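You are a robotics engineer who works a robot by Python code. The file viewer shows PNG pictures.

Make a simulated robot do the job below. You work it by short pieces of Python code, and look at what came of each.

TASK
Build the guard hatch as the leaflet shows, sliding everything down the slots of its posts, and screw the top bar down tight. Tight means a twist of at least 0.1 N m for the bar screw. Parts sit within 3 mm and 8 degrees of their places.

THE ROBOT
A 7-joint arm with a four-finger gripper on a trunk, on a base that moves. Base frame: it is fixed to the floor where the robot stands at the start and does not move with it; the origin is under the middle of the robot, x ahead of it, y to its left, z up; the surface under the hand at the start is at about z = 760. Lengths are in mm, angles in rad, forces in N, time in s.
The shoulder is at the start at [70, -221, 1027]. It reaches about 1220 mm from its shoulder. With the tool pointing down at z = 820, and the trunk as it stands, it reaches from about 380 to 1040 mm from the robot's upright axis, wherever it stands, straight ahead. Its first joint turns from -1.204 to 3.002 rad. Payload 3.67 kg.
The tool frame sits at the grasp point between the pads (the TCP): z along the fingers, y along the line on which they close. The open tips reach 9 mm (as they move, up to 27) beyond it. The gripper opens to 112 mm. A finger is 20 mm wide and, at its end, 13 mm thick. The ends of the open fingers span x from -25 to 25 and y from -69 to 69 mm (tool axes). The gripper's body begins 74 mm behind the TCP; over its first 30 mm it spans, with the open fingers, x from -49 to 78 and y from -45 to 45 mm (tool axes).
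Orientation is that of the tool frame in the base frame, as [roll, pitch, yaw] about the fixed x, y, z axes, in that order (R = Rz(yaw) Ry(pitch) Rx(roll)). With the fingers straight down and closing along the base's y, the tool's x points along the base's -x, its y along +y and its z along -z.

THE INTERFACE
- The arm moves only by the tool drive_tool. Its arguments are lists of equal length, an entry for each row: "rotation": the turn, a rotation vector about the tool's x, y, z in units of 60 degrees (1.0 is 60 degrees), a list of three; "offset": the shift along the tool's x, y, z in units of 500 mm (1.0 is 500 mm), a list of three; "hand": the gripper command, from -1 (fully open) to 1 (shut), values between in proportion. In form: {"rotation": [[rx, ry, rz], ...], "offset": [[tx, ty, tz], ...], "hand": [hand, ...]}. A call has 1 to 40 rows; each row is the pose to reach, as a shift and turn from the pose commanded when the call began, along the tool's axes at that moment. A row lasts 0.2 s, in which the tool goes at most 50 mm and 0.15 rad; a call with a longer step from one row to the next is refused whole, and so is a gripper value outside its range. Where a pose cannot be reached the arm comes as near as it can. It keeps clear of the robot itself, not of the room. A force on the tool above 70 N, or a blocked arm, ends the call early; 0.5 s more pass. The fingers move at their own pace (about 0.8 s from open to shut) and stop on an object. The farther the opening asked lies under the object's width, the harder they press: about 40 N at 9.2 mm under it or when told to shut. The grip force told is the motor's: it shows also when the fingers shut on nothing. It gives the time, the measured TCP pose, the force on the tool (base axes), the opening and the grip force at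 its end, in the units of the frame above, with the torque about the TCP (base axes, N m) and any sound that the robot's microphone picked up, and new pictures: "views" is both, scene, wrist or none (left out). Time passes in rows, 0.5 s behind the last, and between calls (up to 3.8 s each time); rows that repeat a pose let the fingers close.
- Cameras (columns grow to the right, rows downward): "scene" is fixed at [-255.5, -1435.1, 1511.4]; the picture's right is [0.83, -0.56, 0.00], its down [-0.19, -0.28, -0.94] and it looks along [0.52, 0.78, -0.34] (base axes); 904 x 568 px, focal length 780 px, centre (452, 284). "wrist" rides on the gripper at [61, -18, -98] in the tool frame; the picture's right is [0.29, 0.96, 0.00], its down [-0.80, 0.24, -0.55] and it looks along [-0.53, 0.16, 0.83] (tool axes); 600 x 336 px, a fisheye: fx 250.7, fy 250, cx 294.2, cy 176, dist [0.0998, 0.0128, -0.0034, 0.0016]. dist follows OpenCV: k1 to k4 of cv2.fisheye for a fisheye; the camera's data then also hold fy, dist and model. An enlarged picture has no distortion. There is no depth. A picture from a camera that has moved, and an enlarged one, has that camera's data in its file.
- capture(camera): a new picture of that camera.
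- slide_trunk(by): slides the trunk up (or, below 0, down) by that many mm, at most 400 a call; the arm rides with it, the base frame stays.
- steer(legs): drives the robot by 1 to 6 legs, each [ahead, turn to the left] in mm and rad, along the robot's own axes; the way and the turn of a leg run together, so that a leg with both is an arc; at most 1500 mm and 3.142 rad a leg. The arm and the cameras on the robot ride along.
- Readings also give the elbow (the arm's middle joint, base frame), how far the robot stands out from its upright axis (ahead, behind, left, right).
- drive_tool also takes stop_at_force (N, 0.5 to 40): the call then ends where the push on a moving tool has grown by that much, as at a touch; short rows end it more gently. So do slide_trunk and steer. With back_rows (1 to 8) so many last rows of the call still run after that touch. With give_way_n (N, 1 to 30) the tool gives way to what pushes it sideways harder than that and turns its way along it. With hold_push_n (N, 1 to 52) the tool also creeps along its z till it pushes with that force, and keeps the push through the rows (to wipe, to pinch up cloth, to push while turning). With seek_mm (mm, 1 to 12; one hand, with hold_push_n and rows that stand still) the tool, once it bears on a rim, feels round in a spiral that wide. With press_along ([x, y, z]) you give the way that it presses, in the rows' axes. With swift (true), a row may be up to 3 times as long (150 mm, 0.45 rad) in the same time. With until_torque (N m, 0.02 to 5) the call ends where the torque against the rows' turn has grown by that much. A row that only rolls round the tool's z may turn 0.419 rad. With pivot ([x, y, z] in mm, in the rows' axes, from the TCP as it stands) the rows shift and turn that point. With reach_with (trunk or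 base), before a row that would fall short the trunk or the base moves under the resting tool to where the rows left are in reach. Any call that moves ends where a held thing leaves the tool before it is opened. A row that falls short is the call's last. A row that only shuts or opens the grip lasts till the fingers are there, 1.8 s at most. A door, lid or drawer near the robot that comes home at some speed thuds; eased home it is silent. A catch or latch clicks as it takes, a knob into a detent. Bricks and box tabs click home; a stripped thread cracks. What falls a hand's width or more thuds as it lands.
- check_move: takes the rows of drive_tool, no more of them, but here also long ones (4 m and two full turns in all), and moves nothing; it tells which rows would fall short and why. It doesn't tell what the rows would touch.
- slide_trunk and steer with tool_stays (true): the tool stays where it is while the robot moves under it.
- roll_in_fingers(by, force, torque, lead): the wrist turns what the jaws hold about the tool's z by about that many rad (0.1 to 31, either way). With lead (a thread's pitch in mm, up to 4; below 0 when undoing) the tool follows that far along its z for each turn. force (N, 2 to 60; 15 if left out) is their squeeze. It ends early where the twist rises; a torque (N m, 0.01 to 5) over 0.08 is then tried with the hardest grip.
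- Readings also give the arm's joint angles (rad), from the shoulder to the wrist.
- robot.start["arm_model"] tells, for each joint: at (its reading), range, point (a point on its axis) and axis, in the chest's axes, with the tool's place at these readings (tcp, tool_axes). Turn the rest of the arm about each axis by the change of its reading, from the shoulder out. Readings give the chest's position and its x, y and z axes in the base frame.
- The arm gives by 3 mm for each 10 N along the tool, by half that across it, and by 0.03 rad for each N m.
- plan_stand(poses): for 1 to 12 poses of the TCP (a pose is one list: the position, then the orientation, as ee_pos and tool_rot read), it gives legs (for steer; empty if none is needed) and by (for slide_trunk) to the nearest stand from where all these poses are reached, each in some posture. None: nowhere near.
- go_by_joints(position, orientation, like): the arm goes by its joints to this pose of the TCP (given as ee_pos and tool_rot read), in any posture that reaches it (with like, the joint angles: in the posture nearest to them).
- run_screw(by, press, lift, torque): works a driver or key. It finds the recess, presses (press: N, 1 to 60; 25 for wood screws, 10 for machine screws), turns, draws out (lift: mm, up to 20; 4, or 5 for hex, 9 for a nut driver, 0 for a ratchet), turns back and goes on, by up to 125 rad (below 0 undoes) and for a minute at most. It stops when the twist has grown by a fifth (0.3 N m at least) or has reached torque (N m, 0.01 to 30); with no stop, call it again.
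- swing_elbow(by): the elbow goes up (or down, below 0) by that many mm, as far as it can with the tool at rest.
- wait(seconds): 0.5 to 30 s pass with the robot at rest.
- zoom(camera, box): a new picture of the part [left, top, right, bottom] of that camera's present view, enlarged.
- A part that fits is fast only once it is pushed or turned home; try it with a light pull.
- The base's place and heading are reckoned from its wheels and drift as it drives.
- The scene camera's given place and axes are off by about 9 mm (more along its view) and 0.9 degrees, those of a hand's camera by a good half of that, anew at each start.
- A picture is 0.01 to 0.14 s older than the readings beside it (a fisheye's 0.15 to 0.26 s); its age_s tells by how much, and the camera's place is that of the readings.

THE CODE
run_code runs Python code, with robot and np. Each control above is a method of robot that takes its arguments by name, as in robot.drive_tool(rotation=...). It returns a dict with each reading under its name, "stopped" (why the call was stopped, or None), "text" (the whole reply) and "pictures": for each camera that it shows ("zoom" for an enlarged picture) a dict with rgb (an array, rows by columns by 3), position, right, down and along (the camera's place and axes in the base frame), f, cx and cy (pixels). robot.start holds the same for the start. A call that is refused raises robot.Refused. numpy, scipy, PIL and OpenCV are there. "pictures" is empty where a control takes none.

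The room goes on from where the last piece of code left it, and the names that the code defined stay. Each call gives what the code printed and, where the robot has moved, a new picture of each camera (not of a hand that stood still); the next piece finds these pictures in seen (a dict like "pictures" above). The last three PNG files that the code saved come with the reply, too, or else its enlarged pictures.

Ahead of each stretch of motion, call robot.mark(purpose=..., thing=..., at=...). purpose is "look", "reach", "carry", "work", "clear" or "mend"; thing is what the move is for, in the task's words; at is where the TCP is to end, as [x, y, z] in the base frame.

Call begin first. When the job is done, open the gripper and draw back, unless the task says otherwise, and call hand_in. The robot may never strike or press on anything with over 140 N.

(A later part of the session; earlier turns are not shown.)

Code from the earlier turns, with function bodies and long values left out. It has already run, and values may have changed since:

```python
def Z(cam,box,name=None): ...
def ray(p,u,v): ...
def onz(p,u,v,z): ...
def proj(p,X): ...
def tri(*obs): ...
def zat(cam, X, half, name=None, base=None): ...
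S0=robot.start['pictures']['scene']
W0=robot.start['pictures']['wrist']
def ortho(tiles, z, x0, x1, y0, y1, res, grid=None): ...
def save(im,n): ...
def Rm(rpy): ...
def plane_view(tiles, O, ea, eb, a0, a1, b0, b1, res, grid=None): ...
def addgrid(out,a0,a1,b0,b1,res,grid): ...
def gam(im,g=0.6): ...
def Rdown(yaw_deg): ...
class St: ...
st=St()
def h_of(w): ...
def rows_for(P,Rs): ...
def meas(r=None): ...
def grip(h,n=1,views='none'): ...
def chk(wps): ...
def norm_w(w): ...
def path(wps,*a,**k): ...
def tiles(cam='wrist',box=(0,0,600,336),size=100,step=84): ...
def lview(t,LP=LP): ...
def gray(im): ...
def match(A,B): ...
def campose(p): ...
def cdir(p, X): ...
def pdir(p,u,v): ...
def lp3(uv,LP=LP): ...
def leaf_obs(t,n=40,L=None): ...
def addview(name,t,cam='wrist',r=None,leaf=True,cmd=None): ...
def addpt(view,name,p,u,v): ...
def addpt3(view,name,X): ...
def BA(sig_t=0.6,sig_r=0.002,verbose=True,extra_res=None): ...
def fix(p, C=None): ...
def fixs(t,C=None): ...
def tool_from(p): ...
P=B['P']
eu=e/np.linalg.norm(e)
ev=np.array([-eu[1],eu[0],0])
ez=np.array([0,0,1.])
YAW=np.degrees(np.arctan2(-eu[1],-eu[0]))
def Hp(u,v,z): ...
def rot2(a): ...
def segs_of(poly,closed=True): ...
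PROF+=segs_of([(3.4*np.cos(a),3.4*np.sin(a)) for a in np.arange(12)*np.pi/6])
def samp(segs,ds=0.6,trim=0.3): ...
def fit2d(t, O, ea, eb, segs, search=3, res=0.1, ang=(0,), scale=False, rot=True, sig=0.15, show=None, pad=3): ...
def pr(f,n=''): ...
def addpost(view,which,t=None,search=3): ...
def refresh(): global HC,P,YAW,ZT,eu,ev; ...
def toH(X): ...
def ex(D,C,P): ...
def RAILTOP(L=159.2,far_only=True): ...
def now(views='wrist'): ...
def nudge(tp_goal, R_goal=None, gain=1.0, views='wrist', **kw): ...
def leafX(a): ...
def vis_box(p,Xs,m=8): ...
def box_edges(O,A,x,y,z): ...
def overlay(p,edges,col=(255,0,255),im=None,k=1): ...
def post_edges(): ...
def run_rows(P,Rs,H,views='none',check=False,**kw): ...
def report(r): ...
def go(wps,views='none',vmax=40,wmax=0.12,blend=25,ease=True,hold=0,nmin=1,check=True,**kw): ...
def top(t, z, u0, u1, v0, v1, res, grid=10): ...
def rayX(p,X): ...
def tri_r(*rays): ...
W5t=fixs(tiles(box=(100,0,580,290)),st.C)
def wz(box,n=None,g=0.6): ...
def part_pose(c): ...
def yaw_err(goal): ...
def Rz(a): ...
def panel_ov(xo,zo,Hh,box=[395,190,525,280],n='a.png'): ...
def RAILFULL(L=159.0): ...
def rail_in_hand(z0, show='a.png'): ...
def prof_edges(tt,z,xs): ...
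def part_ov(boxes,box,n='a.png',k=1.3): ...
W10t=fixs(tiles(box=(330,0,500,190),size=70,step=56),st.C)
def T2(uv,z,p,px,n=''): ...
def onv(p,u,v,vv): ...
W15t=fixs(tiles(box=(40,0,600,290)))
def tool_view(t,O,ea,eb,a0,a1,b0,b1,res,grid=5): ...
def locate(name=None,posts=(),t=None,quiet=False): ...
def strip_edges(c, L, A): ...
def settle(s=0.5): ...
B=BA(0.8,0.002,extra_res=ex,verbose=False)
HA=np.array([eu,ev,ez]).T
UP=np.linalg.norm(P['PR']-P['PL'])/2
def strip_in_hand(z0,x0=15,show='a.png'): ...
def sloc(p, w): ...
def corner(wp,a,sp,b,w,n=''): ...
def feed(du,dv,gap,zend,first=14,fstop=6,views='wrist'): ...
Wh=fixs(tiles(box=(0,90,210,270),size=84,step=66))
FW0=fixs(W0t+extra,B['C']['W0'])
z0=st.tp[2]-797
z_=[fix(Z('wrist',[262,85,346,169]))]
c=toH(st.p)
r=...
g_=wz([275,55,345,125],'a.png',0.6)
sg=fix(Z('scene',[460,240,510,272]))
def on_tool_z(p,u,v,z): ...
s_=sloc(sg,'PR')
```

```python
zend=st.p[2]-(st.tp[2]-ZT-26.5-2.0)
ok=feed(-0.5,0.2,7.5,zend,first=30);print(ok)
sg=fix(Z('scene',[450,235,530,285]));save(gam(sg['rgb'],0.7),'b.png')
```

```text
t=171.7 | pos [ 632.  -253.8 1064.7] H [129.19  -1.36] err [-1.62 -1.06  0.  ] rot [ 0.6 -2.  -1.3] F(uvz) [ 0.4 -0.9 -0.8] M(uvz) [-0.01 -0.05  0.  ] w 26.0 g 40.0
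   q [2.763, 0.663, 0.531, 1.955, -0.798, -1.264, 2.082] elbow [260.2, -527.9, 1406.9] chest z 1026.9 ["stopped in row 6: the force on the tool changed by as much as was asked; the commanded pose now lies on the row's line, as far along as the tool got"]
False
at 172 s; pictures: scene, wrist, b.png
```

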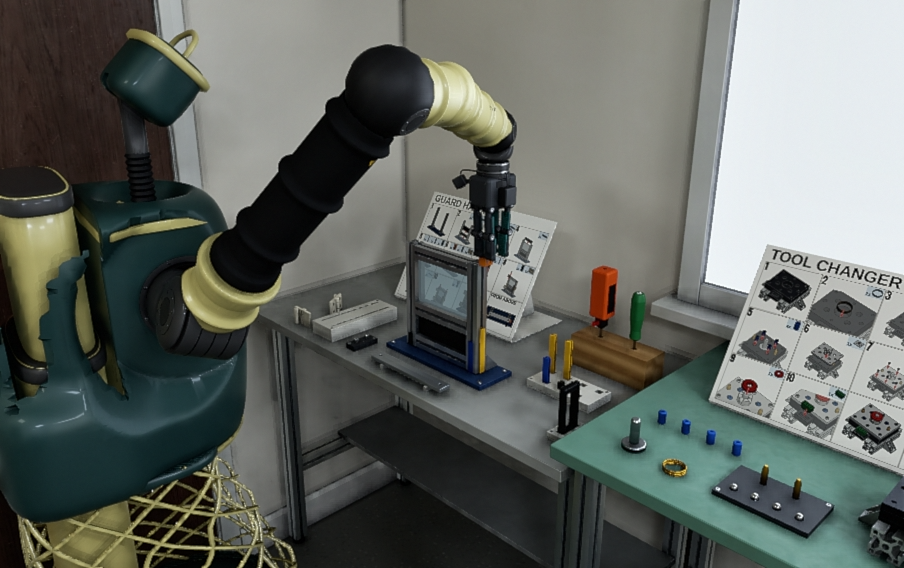

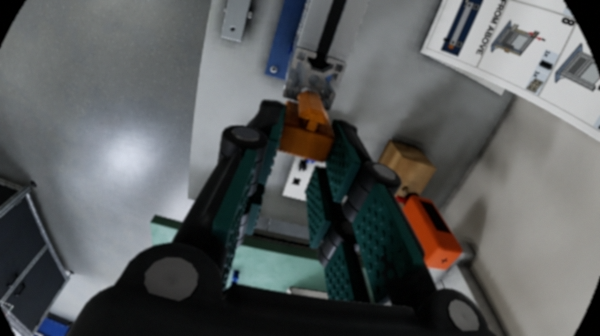

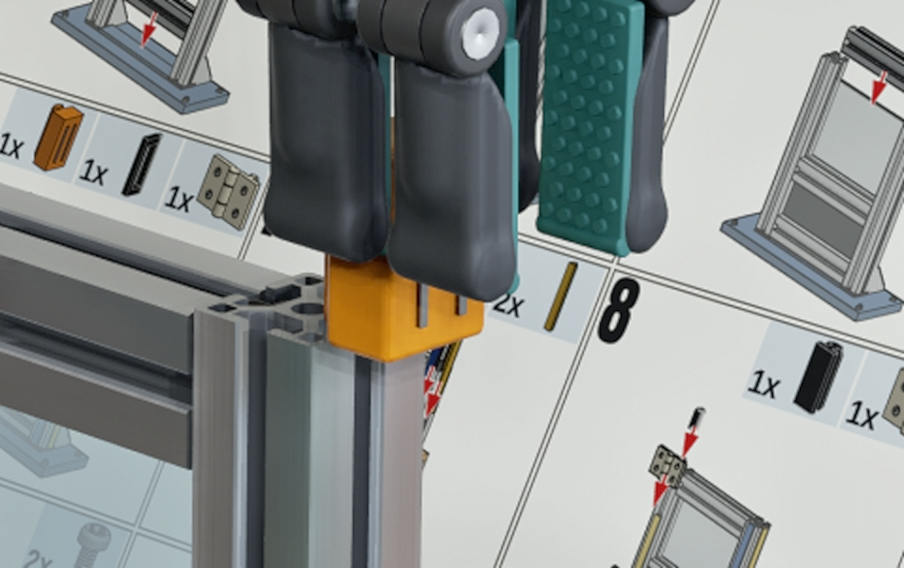

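```python
t=locate(posts=('PR',))
g_=wz([275,55,345,125],'a.png',0.6)
print('inner face bottom middle',part_pose([21.3,-0.4,50.5])-[UP,0,ZT])
sg=fix(Z('scene',[460,240,510,272]));s_=sloc(sg,'PR');save(gam(overlay(s_,box_edges(st.tp,st.tR,(21.3-15.3,21.3),(-13.4,12.6),(10.5,50.5))),0.7),'b.png')
```

```text
leaflet matches 558 rms px [0.4  0.47]
PR d [-1.66 -0.09] ang -0.01 s 0.9943 q 0.75 [ 627.11 -217.96 1014.84]
vision tool(H) [ 131.37    1.01 1064.38] | camdata [ 129.88    1.24 1063.73] | ee [ 129.19   -1.36 1064.7 ] | cmd [ 130.81   -0.3  1064.7 ] | rot vs cmd [ 0.24 -0.41 -3.15] rot corr [-0.98 -1.41 -3.01] rms 0.34
inner face bottom middle [15.38  0.69 -1.  ]
at 172 s; pictures: a.png, b.png
```

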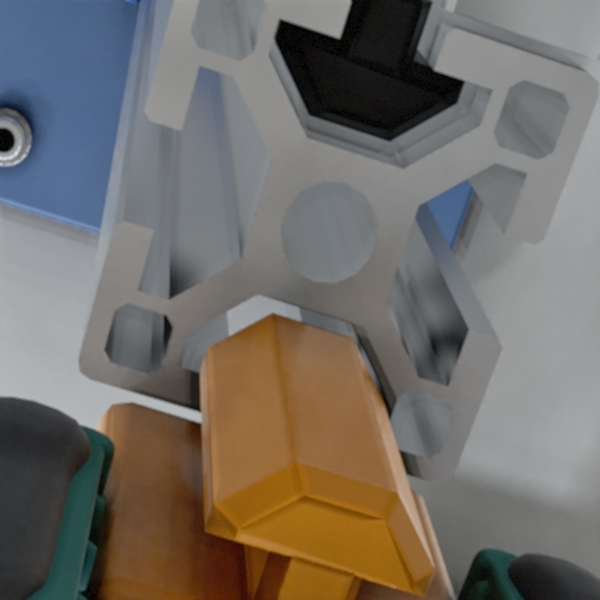

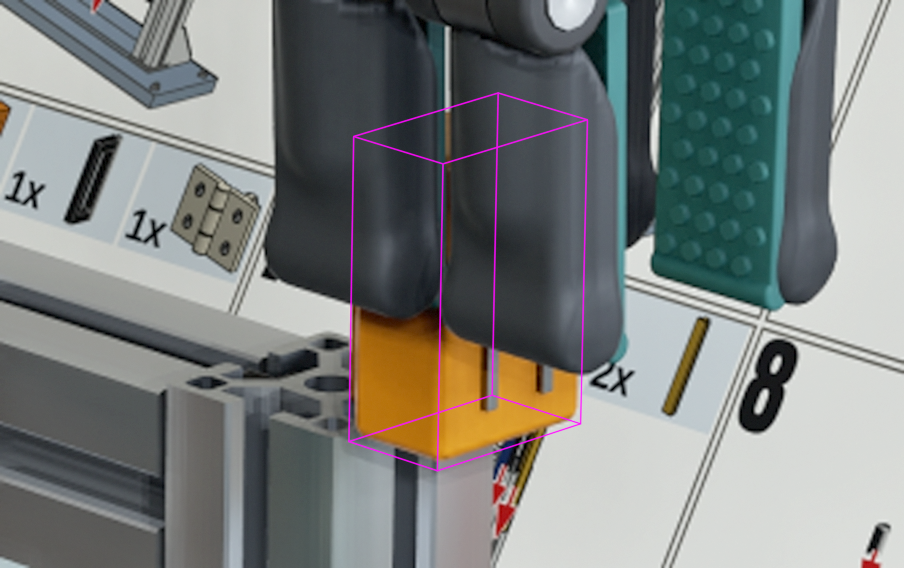

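```python
zend=st.p[2]-(st.tp[2]-ZT-26.5-2.0)
p_=st.p+0.55*eu-0.6*ev
r=go([p_+0.3*ez,p_+(zend-p_[2])*ez],vmax=2,ease=False,blend=0.05,views='wrist',stop_at_force=9)
sg=fix(Z('scene',[450,235,530,285]));save(gam(sg['rgb'],0.7),'b.png')
```

```text
t=174.4 | pos [ 633.8 -254.1 1044.7] H [129.8    0.36] err [-1.56  1.26  1.01] rot [ 0.6 -2.  -1.3] F(uvz) [-0.6 -0.3 -0.5] M(uvz) [-0.01 -0.03  0.04] w 26.0 g 39.9
   q [2.749, 0.66, 0.513, 1.977, -0.813, -1.223, 2.089] elbow [261.3, -525.3, 1404.3] chest z 1027.0
at 174 s; pictures: scene, wrist, b.png
```

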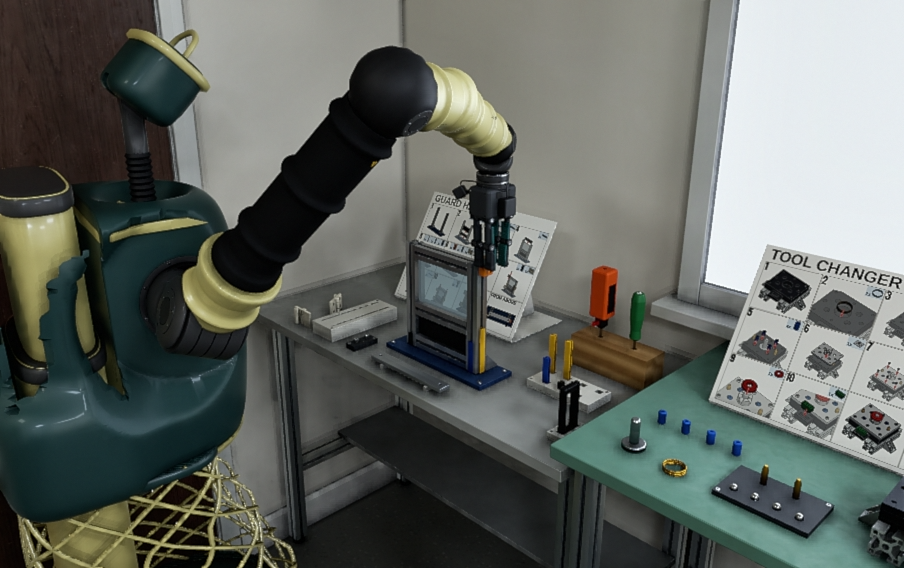

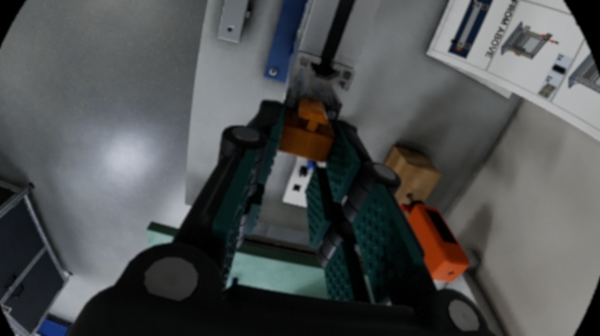

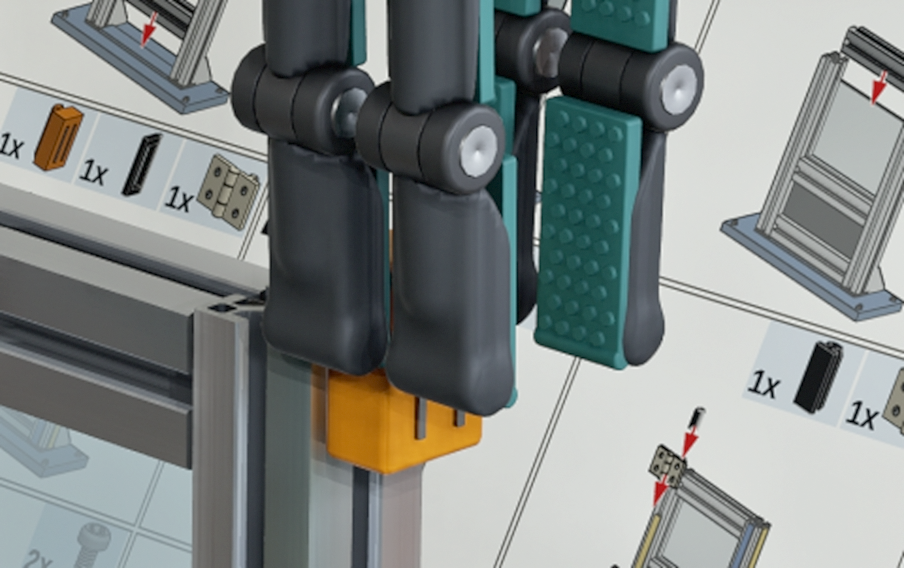

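```python
robot.mark(purpose='clear',thing='catch',at=(st.p+20*ez).tolist())
r=grip(h_of(38),2)
wh=Wh[0];a=top(FW0,860,370,410,-95,-25,0.1,5);b=top(W15t,860,370,410,-95,-25,0.1,5);c=top(Wh,860,370,410,-95,-25,0.1,5)
save(gam(np.hstack([a,b,c]),0.45),'a.png')
for z in (790,800,810,820,830): print(z,toH(onz(fix(S0),551,447,z)),toH(onz(fix(W0,B['C']['W0']),84,60,z)),toH(onz(wh,*proj(wh,Hp(388,-50,857))[0],z)))
sg=fix(Z('scene',[440,270,540,390]));save(gam(sg['rgb'],0.7),'b.png')
```

```text
t=175.2 | pos [ 631.9 -255.6 1044. ] H [130.95  -1.77] err [-0.41 -0.87  0.31] rot [ 2.6 -2.  -1.3] F(uvz) [ 0.  -0.1 -0.3] M(uvz) [0.01 0.05 0.01] w 37.4 g 0.0
   q [2.751, 0.661, 0.511, 1.979, -0.813, -1.223, 2.089] elbow [262.4, -525.1, 1405.5] chest z 1027.0 ['heard: thud']
790 [ 414.63 -143.31  790.  ] [481.74  22.04 790.  ] [ 494.73 -134.6   790.  ]
800 [ 424.36 -156.08  800.  ] [472.58  20.55 800.  ] [ 478.8  -121.97  800.  ]
810 [ 434.08 -168.86  810.  ] [463.41  19.05 810.  ] [ 462.87 -109.35  810.  ]
820 [ 443.8  -181.63  820.  ] [454.24  17.55 820.  ] [446.94 -96.72 820.  ]
830 [ 453.53 -194.4   830.  ] [445.07  16.05 830.  ] [431.01 -84.09 830.  ]
at 175 s; pictures: scene, wrist, a.png, b.png
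```

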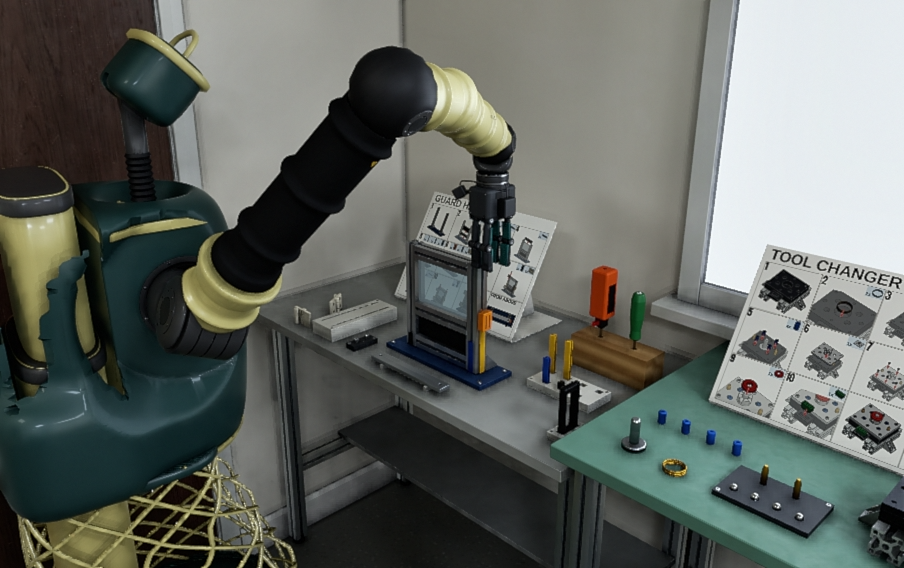

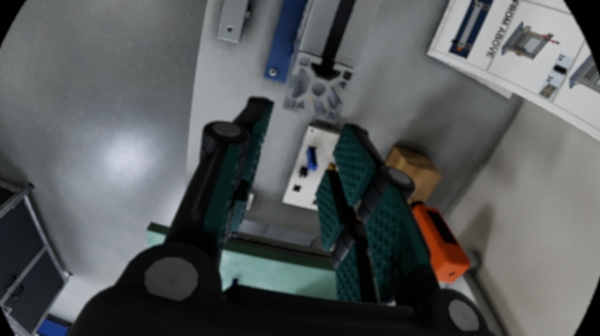

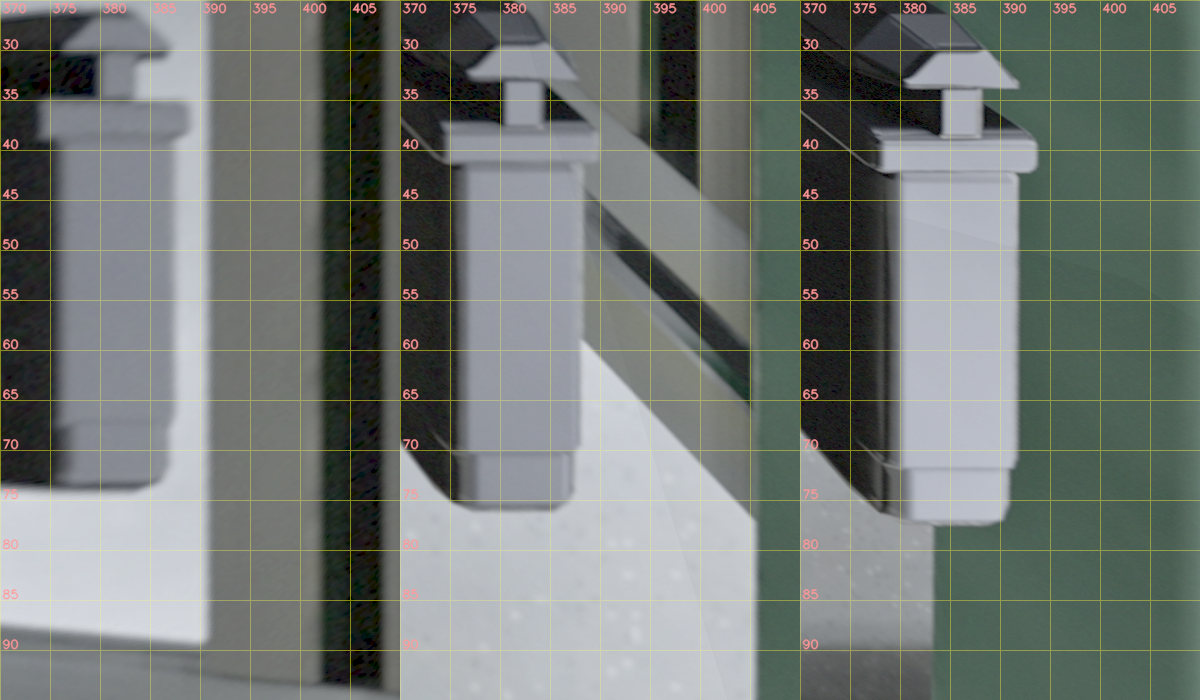

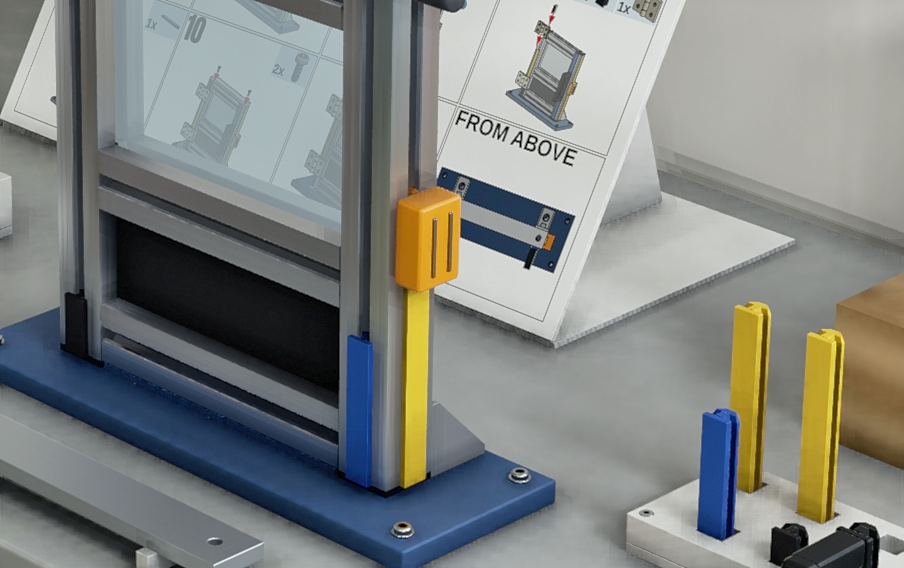

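```python
robot.mark(purpose='reach',thing='handle',at=Hp(378.8,-70.7,870).tolist())
r=go([st.p+22*ez,(Hp(260,-40,1050),Rdown(YAW+55),h_of(26)),(Hp(379,-71,975),Rdown(YAW+90)),Hp(379,-71,904)],vmax=36,hold=2,views='wrist');now()
Fp=fixs(tiles(box=(255,60,345,220),size=60,step=48))
save(gam(top(Fp,863.5,360,400,-85,-15,0.08,5),0.4),'a.png')
```

```text
t=179.7 | pos [ 607.5 -511.3  906.3] H [378.46 -70.45] err [-0.54  0.55  2.3 ] rot [ 0.   5.6 -2.9] F(uvz) [ 0.1 -0.1 -0.2] M(uvz) [-0.02 -0.04 -0.05] w 25.6 g 0.1
   q [2.642, 1.299, 0.538, 1.962, -1.339, -1.499, 0.344] elbow [172.0, -717.8, 1152.2] chest z 1028.3 
tool(H) [378.26 -69.41 904.09] err vs cmd (uvz) [-0.74  1.59  0.09] rot err uvz mrad [ 0.61  4.33 -2.32]
at 180 s; pictures: scene, wrist, a.png
```

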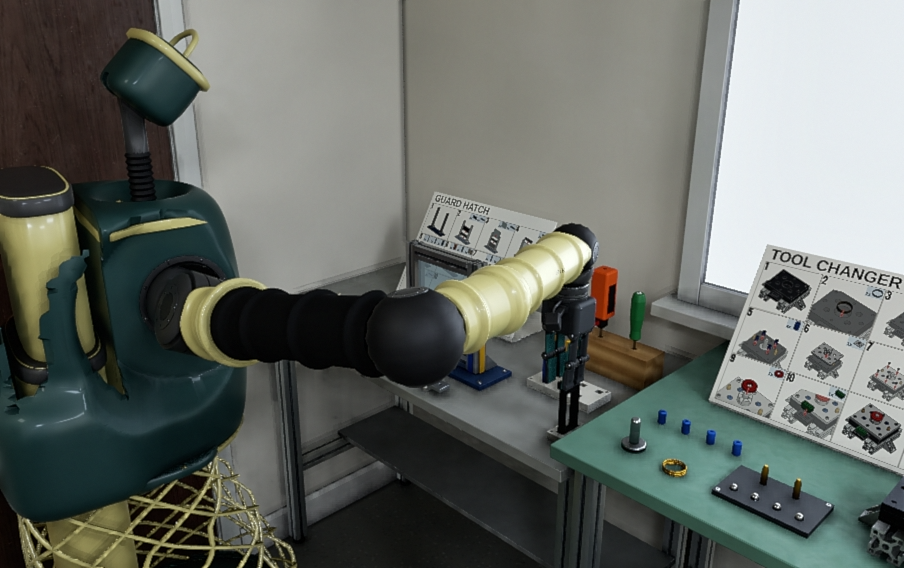

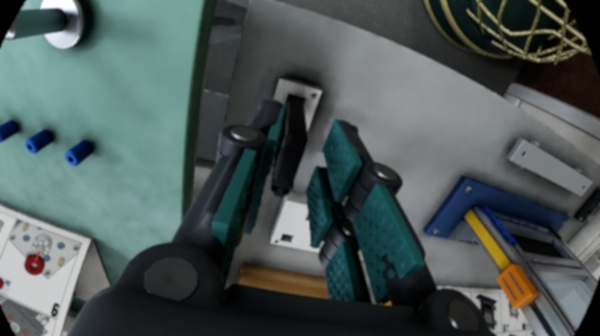

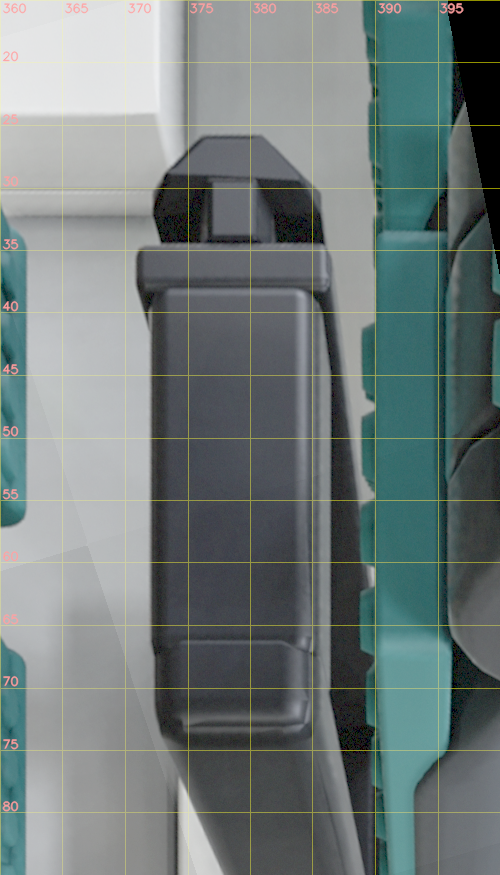

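```python
r=go([st.p+0.5*eu-1.0*ev-34*ez],vmax=15,hold=2,views='wrist');now()
z0=st.tp[2]-863.5
zz=[fix(Z('wrist',[255,165,315,225])),fix(Z('wrist',[265,120,325,180]))];a=tool_view(zz,(0,0,z0),(1,0,0),(0,1,0),-50,10,-12,12,0.05,2)
r=grip(1.0,2,views='wrist');now()
zz=[fix(Z('wrist',[255,165,315,225])),fix(Z('wrist',[265,120,325,180]))];b=tool_view(zz,(0,0,z0),(1,0,0),(0,1,0),-50,10,-12,12,0.05,2)
save(gam(np.vstack([a,b]),0.4),'c.png');print(z0)
robot.mark(purpose='carry',thing='handle',at=Hp(UP,-51.5,950).tolist())
r=go([st.p+22*ez],vmax=10,stop_at_force=12)
assert r['stopped'] is None
c=toH(st.p)
r=go([Hp(c[0],c[1],960),Hp(260,-65,1120),Hp(UP+10,-52,1155),Hp(UP,-52.3,1150),Hp(UP,-52.3,1130)],views='wrist',hold=2)
t=locate('W21',posts=('PL',))
sg=fix(Z('scene',[440,235,500,273]));save(gam(sg['rgb'],0.5),'b.png')
```

```text
t=180.9 | pos [ 606.8 -512.1  869.2] H [379.12 -71.28] err [-0.38  0.72 -0.8 ] rot [ 0.   5.6 -2.9] F(uvz) [-0.2  0.3 -0.2] M(uvz) [ 0.02 -0.03 -0.01] w 25.6 g 0.0
   q [2.609, 1.307, 0.51, 1.974, -1.372, -1.447, 0.349] elbow [175.0, -720.6, 1143.5] chest z 1028.3 
tool(H) [379.31 -71.22 868.66] err vs cmd (uvz) [-0.19  0.78 -1.34] rot err uvz mrad [-1.97  5.75 -1.36]
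t=181.9 | pos [ 604.9 -511.9  871.2] H [378.59 -73.11] err [-0.91 -1.11  1.2 ] rot [ 0.   7.6 -3.9] F(uvz) [-0.2 -0.2  0.2] M(uvz) [-0.01  0.06  0.03] w 14.2 g 40.1
   q [2.613, 1.309, 0.508, 1.974, -1.372, -1.449, 0.349] elbow [174.2, -719.6, 1143.4] chest z 1028.3 
tool(H) [378.57 -72.4  870.53] err vs cmd (uvz) [-0.93 -0.4   0.53] rot err uvz mrad [-0.83  5.75 -1.38]
5.162693892994525
t=183.4 | pos [ 606.2 -512.1  891.9] H [379.02 -71.87] err [-0.48  0.13 -0.1 ] rot [ 0.   7.6 -3.9] F(uvz) [-0.1  0.3  0.6] M(uvz) [0.01 0.01 0.02] w 14.2 g 39.4
   q [2.641, 1.302, 0.515, 1.965, -1.349, -1.478, 0.342] elbow [174.1, -717.5, 1149.7] chest z 1028.3 
t=186.8 | pos [ 574.7 -229.5 1128.6] H [ 95.26 -53.53] err [ 0.55 -1.23 -1.4 ] rot [ 1.   0.6 -2.9] F(uvz) [-0.1 -0.1 -0.9] M(uvz) [ 0.01 -0.03  0.02] w 14.2 g 39.9
   q [2.721, 0.813, 0.827, 2.007, -0.848, -1.496, 0.702] elbow [244.3, -581.4, 1363.7] chest z 1027.3 
leaflet matches 146 rms px [0.36 0.37]
PL d [-3.09  0.46] ang -0.10 s 1.0070 q 0.36 [ 593.24  -30.15 1014.9 ]
vision tool(H) [  96.2   -52.61 1129.47] | camdata [  94.03  -53.14 1129.69] | ee [  95.26  -53.53 1128.6 ] | cmd [  94.71  -52.3  1130.  ] | rot vs cmd [-1.96  1.15 -3.28] rot corr [-1.4  -1.65 -2.2 ] rms 0.52
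at 187 s; pictures: scene, wrist, c.png, b.png
```

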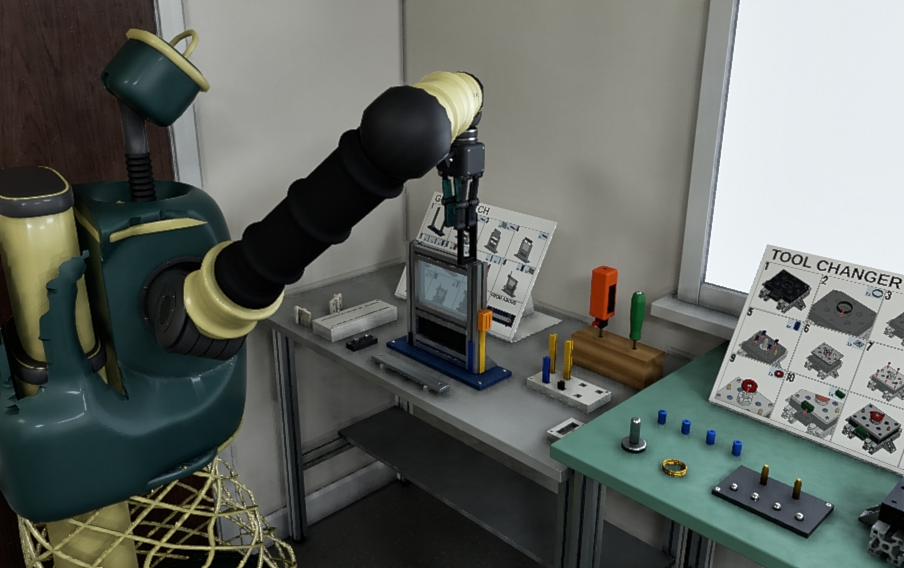

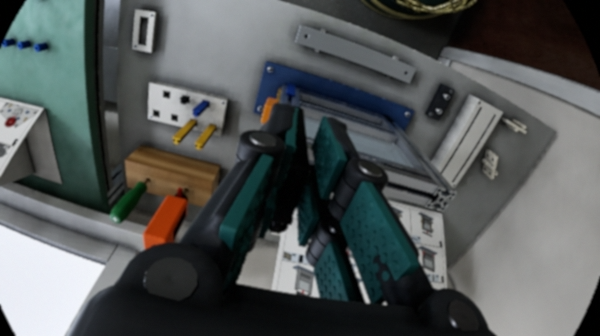

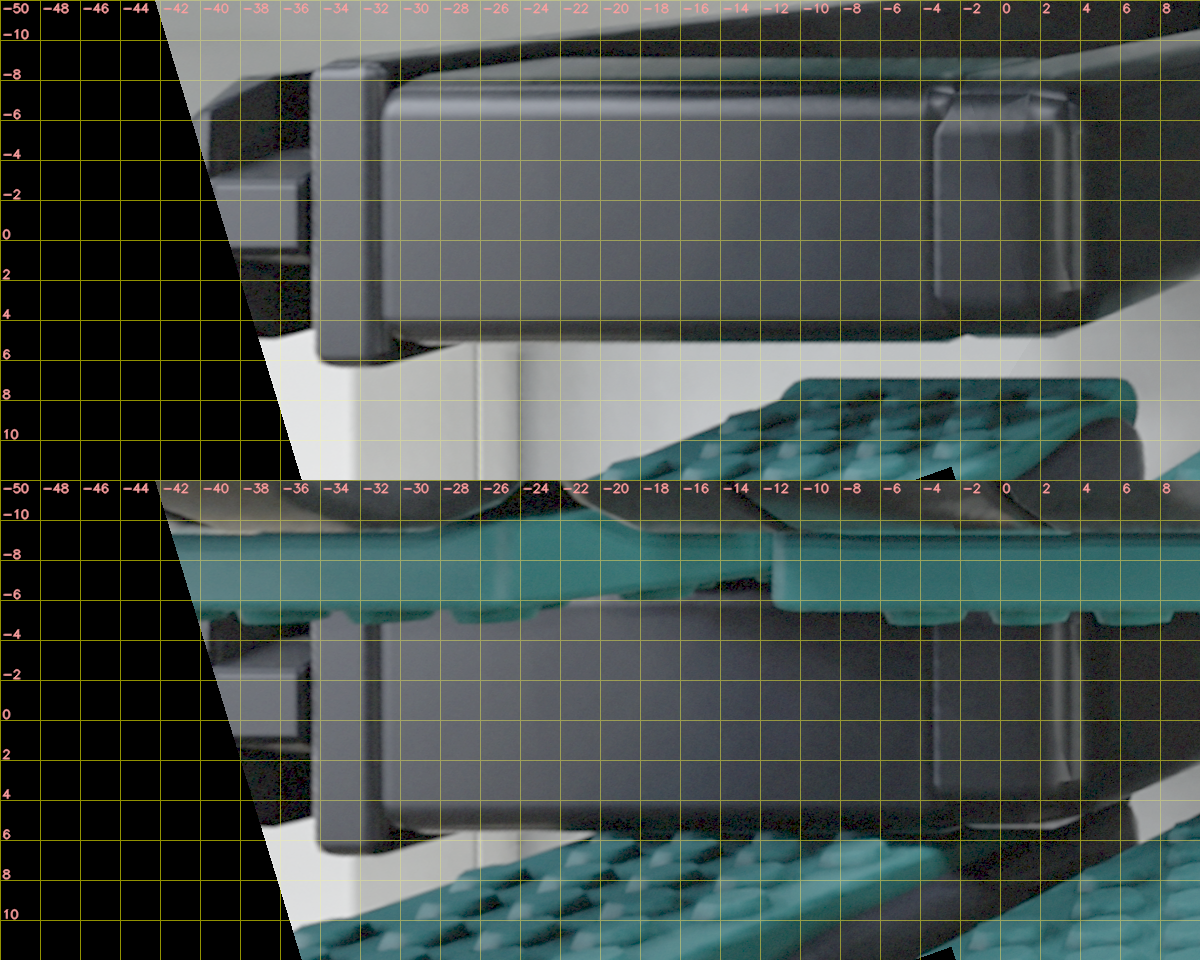

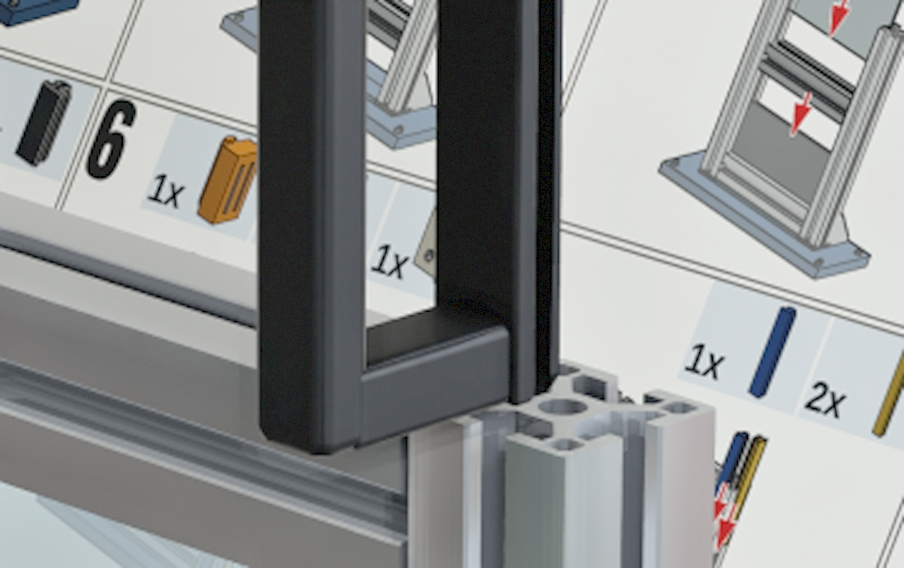

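```python
_locate_src=None
p=fix(st.last['pictures']['wrist'],st.C)
z=fix(zat('wrist',P['PL'],24,base=p),st.C);f=fit2d([z],P['PL'],eu,-ev,PROF,search=2,scale=True);pr(f,'PL again')
hx,hy,hz=-36.2,-0.4,7.0
print('plate inner bottom middle',part_pose([hx,hy,hz+100])-[UP,0,ZT])
s_=sloc(sg,'PR');E=box_edges(st.tp,st.tR,(hx,hx+3.7),(hy-7.75,hy+7.75),(hz,hz+100))+box_edges(st.tp,st.tR,(hx+3.7,hx+39),(hy-7,hy+7),(hz,hz+100))+box_edges(st.tp,st.tR,(hx-9.3,hx-4),(hy-6.7,hy+6.7),(hz+3,hz+97))
save(overlay(s_,E,im=gam(s_['rgb'],0.5)),'a.png')
save(f['vis'],'b.png')
g_=wz([262,75,332,145],'c.png',0.45)
```

```text
PL again d [-1.44 -0.  ] ang 0.11 s 1.0019 q 0.91 [ 593.99  -31.68 1014.9 ]
plate inner bottom middle [  1.89 -16.62   7.53]
at 187 s; pictures: a.png, b.png, c.png
```

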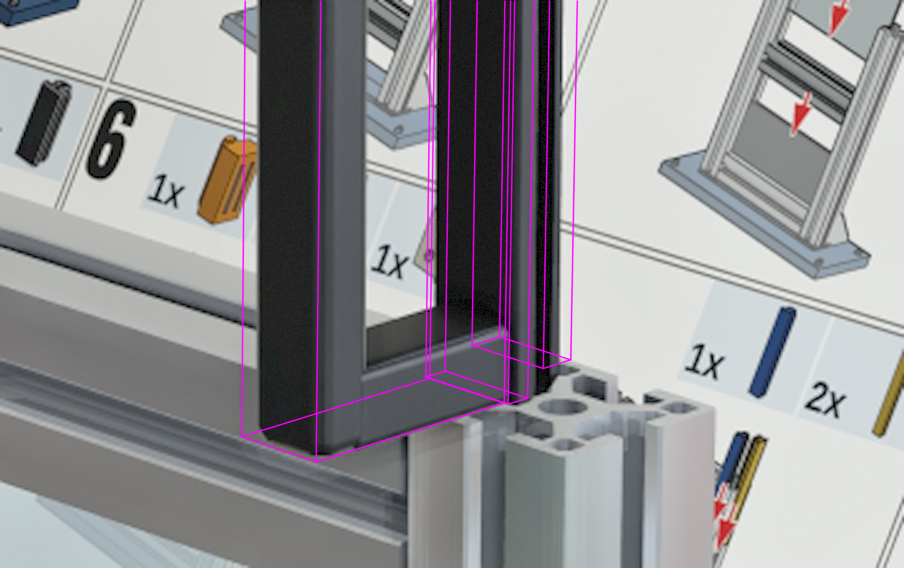

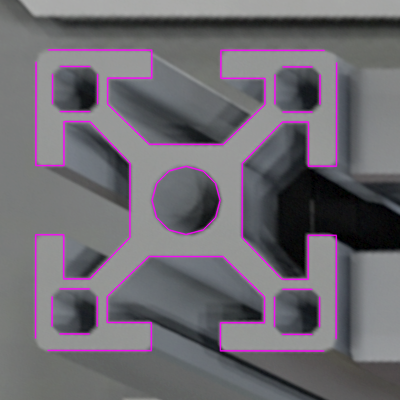

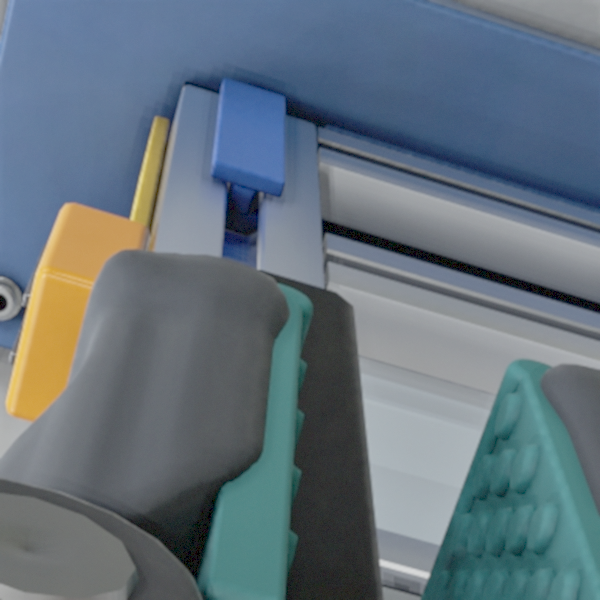

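```python
_fit2d=fit2d
def fit2d(t,O,ea,eb,segs,search=3,**k):
    if segs is PROF and search>=3:
        f=_fit2d(t,O,ea,eb,segs,search=6,**k)
        f2_=_fit2d(t,f['X'],ea,eb,segs,search=0.75,**k)
        f2_['d']=f2_['d']+f['d'];return f2_ if f2_['q']>=f['q']-0.05 else f
    return _fit2d(t,O,ea,eb,segs,search=search,**k)
t=locate('W21',posts=('PL',),t=t)
print('plate inner bottom middle',part_pose([hx,hy,hz+100])-[UP,0,ZT])
E=box_edges(st.tp,st.tR,(hx,hx+3.7),(hy-7.75,hy+7.75),(hz,hz+100))+box_edges(st.tp,st.tR,(hx+3.7,hx+38.5),(hy-7,hy+7),(hz,hz+100))
s2=sloc(Z('scene',[456,246,486,270]),'PR')
save(overlay(s2,E,im=gam(s2['rgb'],0.45)),'a.png')
g_=wz([262,75,332,145])
for q in ((330,292),(354,306)):
    X=on_tool_z(g_,*q,hz+99);print('outer bar bottom',st.tR.T@(X-st.tp))
```

```text
leaflet matches 146 rms px [0.36 0.37]
PL d [-4.55  0.46] ang -0.03 s 1.0054 q 0.90 [ 592.99  -28.71 1014.9 ]
vision tool(H) [  97.07  -51.86 1128.18] | camdata [  94.03  -53.14 1129.69] | ee [  95.26  -53.53 1128.6 ] | cmd [  94.71  -52.3  1130.  ] | rot vs cmd [-0.52  2.84 -0.96] rot corr [0.04 0.04 0.12] rms 0.57
plate inner bottom middle [  2.5  -15.72   6.29]
outer bar bottom [  1.81   2.62 106.  ]
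outer bar bottom [  1.14   5.4  106.  ]
at 187 s; pictures: a.png
```

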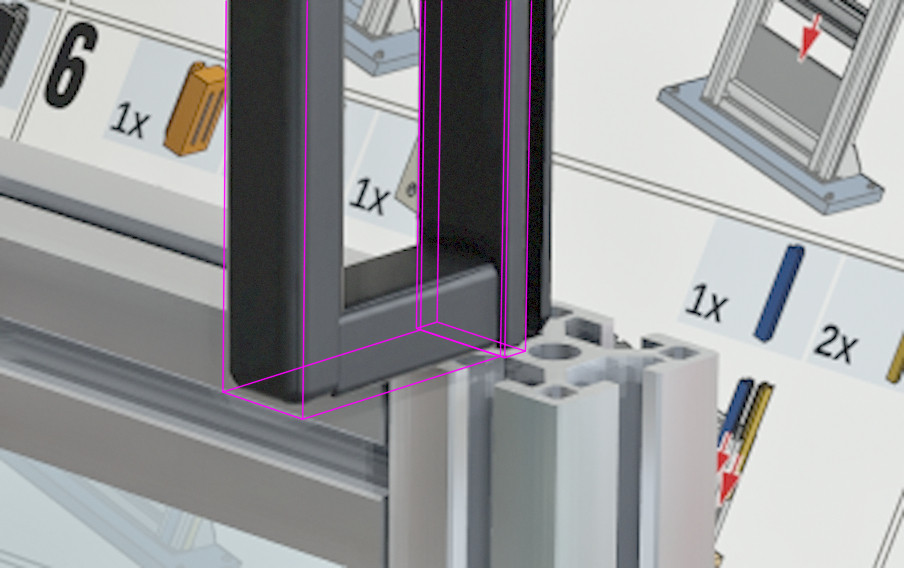

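```python
ok=feed(-2.3,-0.2,7.2,st.p[2]-22,first=15,fstop=7);print(ok)
t=locate(posts=('PL',));print('plate inner bottom middle',part_pose([hx,hy,hz+100])-[UP,0,ZT])
s2=sloc(Z('scene',[450,240,500,280]),'PR');save(gam(s2['rgb'],0.5),'a.png')
```

```text
t=189.0 | pos [ 574.5 -226.3 1108.8] H [ 92.07 -53.17] err [-0.34 -0.67  0.8 ] rot [ 1.  -0.6 -0.9] F(uvz) [ 1.2 -0.4 -0.1] M(uvz) [ 0.01 -0.1  -0.05] w 14.2 g 40.1
   q [2.712, 0.812, 0.812, 2.037, -0.867, -1.461, 0.717] elbow [250.1, -581.3, 1359.8] chest z 1027.3 
True
leaflet matches 105 rms px [0.33 0.42]
PL d [1.44 0.99] ang 0.07 s 0.9937 q 0.89 [ 593.51  -34.7  1014.9 ]
vision tool(H) [  93.25  -52.63 1110.  ] | camdata [  93.8   -53.03 1108.68] | ee [  92.07  -53.17 1108.8 ] | cmd [  92.41  -52.5  1108.  ] | rot vs cmd [ 0.75 -1.97 -2.46] rot corr [ 0.56 -1.94  0.3 ] rms 0.38
plate inner bottom middle [ -0.76 -16.35 -11.84]
at 189 s; pictures: scene, wrist, a.png
```

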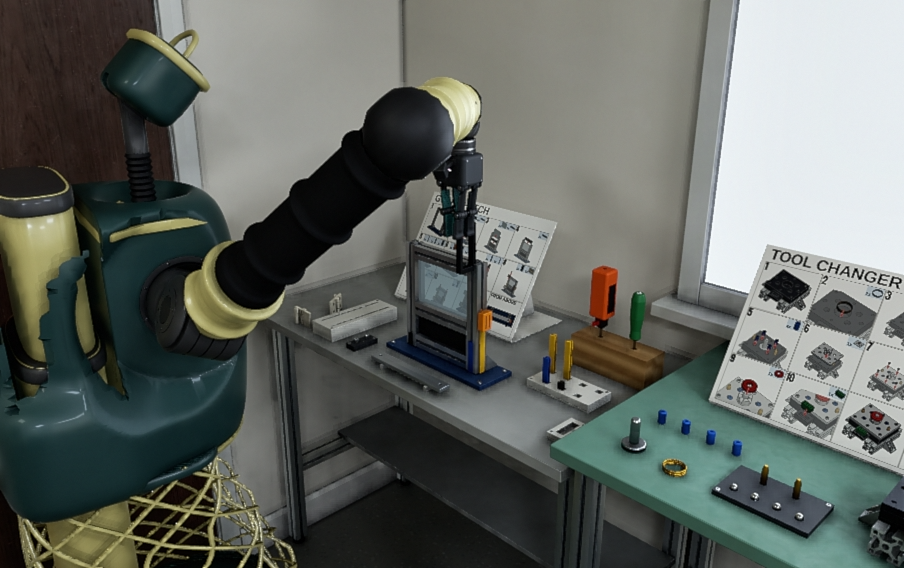

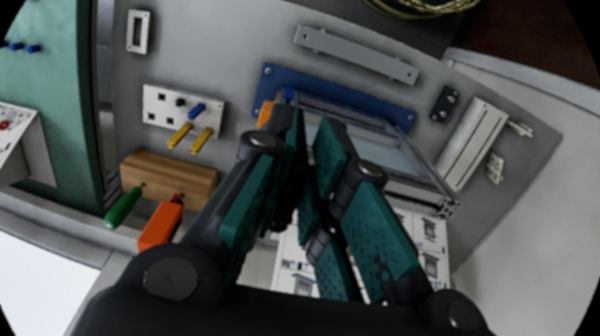

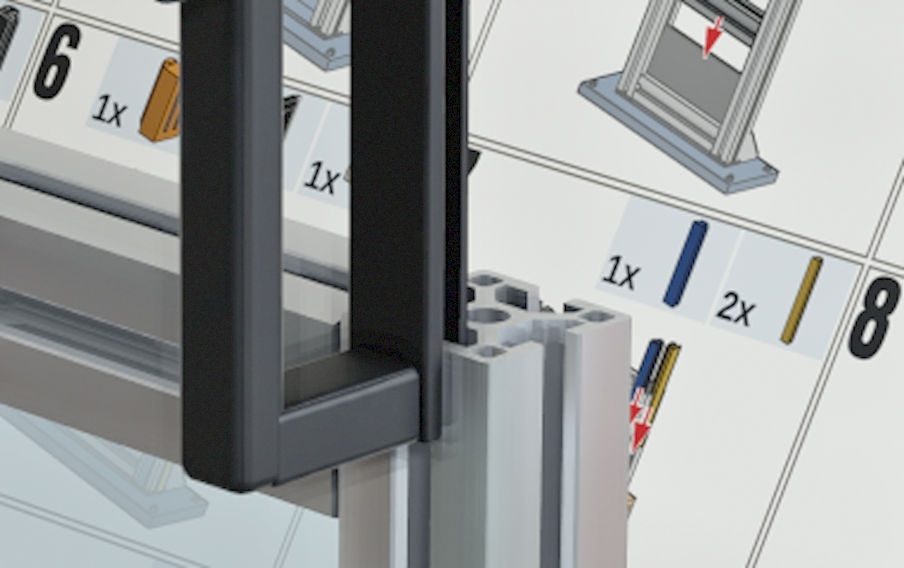

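```python
p_=st.p+0.9*eu+0.3*ev
r=go([p_-8*ez,p_+(972-p_[2])*ez],vmax=18,blend=1)
F=HA.T@np.array(r['ft_force']);sh=np.clip(F[:2]*0.12,-0.8,0.8)*(np.abs(F[:2])>1.5)
r=go([st.p+sh[0]*eu+sh[1]*ev+(946-st.p[2])*ez],vmax=3,ease=False,views='wrist',stop_at_force=11)
sg=fix(Z('scene',[410,235,550,385]));save(gam(sg['rgb'],0.6),'b.png')
```

```text
t=191.2 | pos [ 574.6 -227.2  973.3] H [ 92.98 -53.23] err [-0.33 -1.03  1.3 ] rot [-1.   1.6 -3.9] F(uvz) [ 2.3  0.1 -1.3] M(uvz) [-0.04 -0.03 -0.12] w 14.2 g 39.6
   q [2.581, 0.834, 0.724, 2.173, -1.044, -1.257, 0.801] elbow [288.4, -588.2, 1322.6] chest z 1027.8 
t=193.8 | pos [ 575.8 -227.   952.3] H [ 92.99 -52.01] err [-0.52  0.19 -0.01] rot [ 1.   1.6 -2.9] F(uvz) [ 1.6 -1.7  2.5] M(uvz) [ 0.04  0.   -0.05] w 14.2 g 39.8
   q [2.553, 0.836, 0.712, 2.187, -1.077, -1.227, 0.815] elbow [295.1, -592.9, 1319.9] chest z 1027.7 ["stopped in row 9: the force on the tool changed by as much as was asked; the commanded pose now lies on the row's line, as far along as the tool got"]
at 194 s; pictures: scene, wrist, b.png
```

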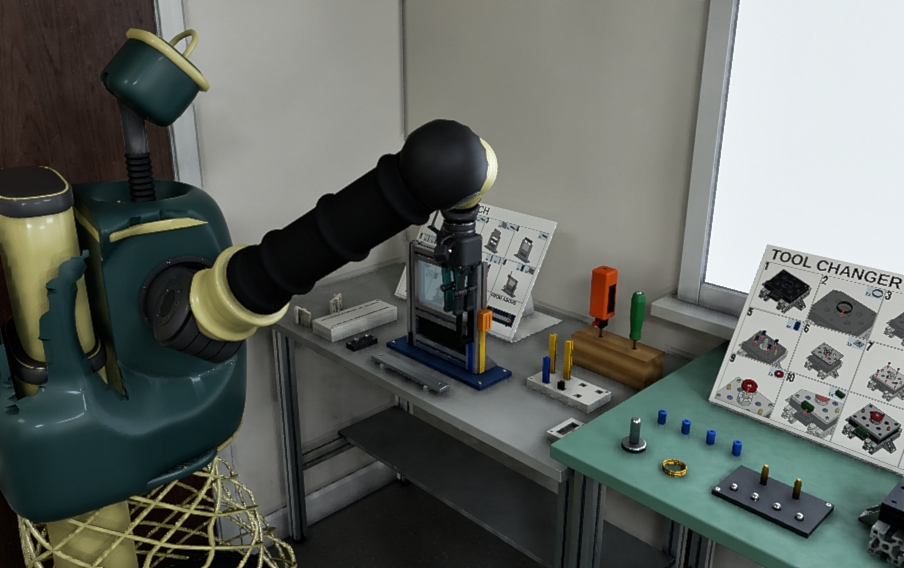

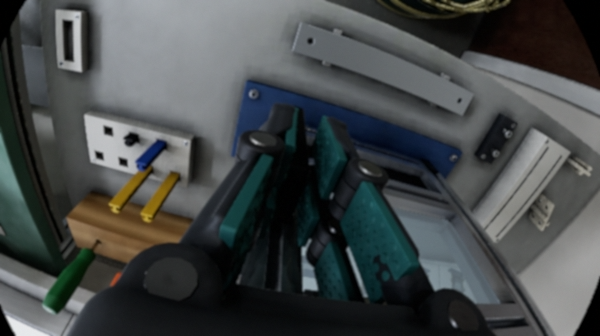

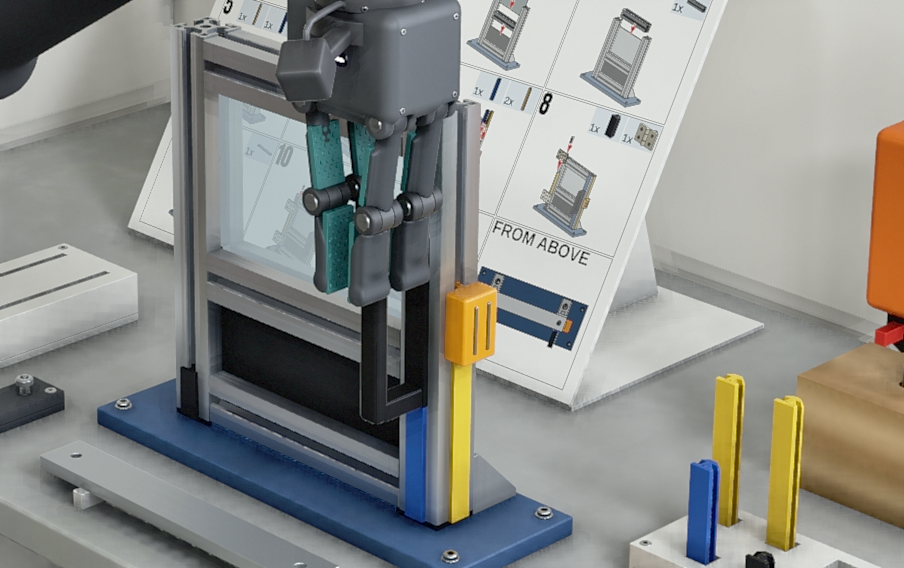

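```python
a=top(W10t,797,-435,-340,-135,30,0.2,10);b=top(FW0,797,-435,-340,-135,30,0.2,10);c=top(W5t,797,-435,-340,-135,30,0.2,10)
save(gam(np.hstack([a,b,c]),0.7),'a.png')
sg=fix(Z('scene',[285,285,355,330]));save(gam(sg['rgb'],0.8),'b.png')
```

```text
at 194 s; pictures: a.png, b.png
```

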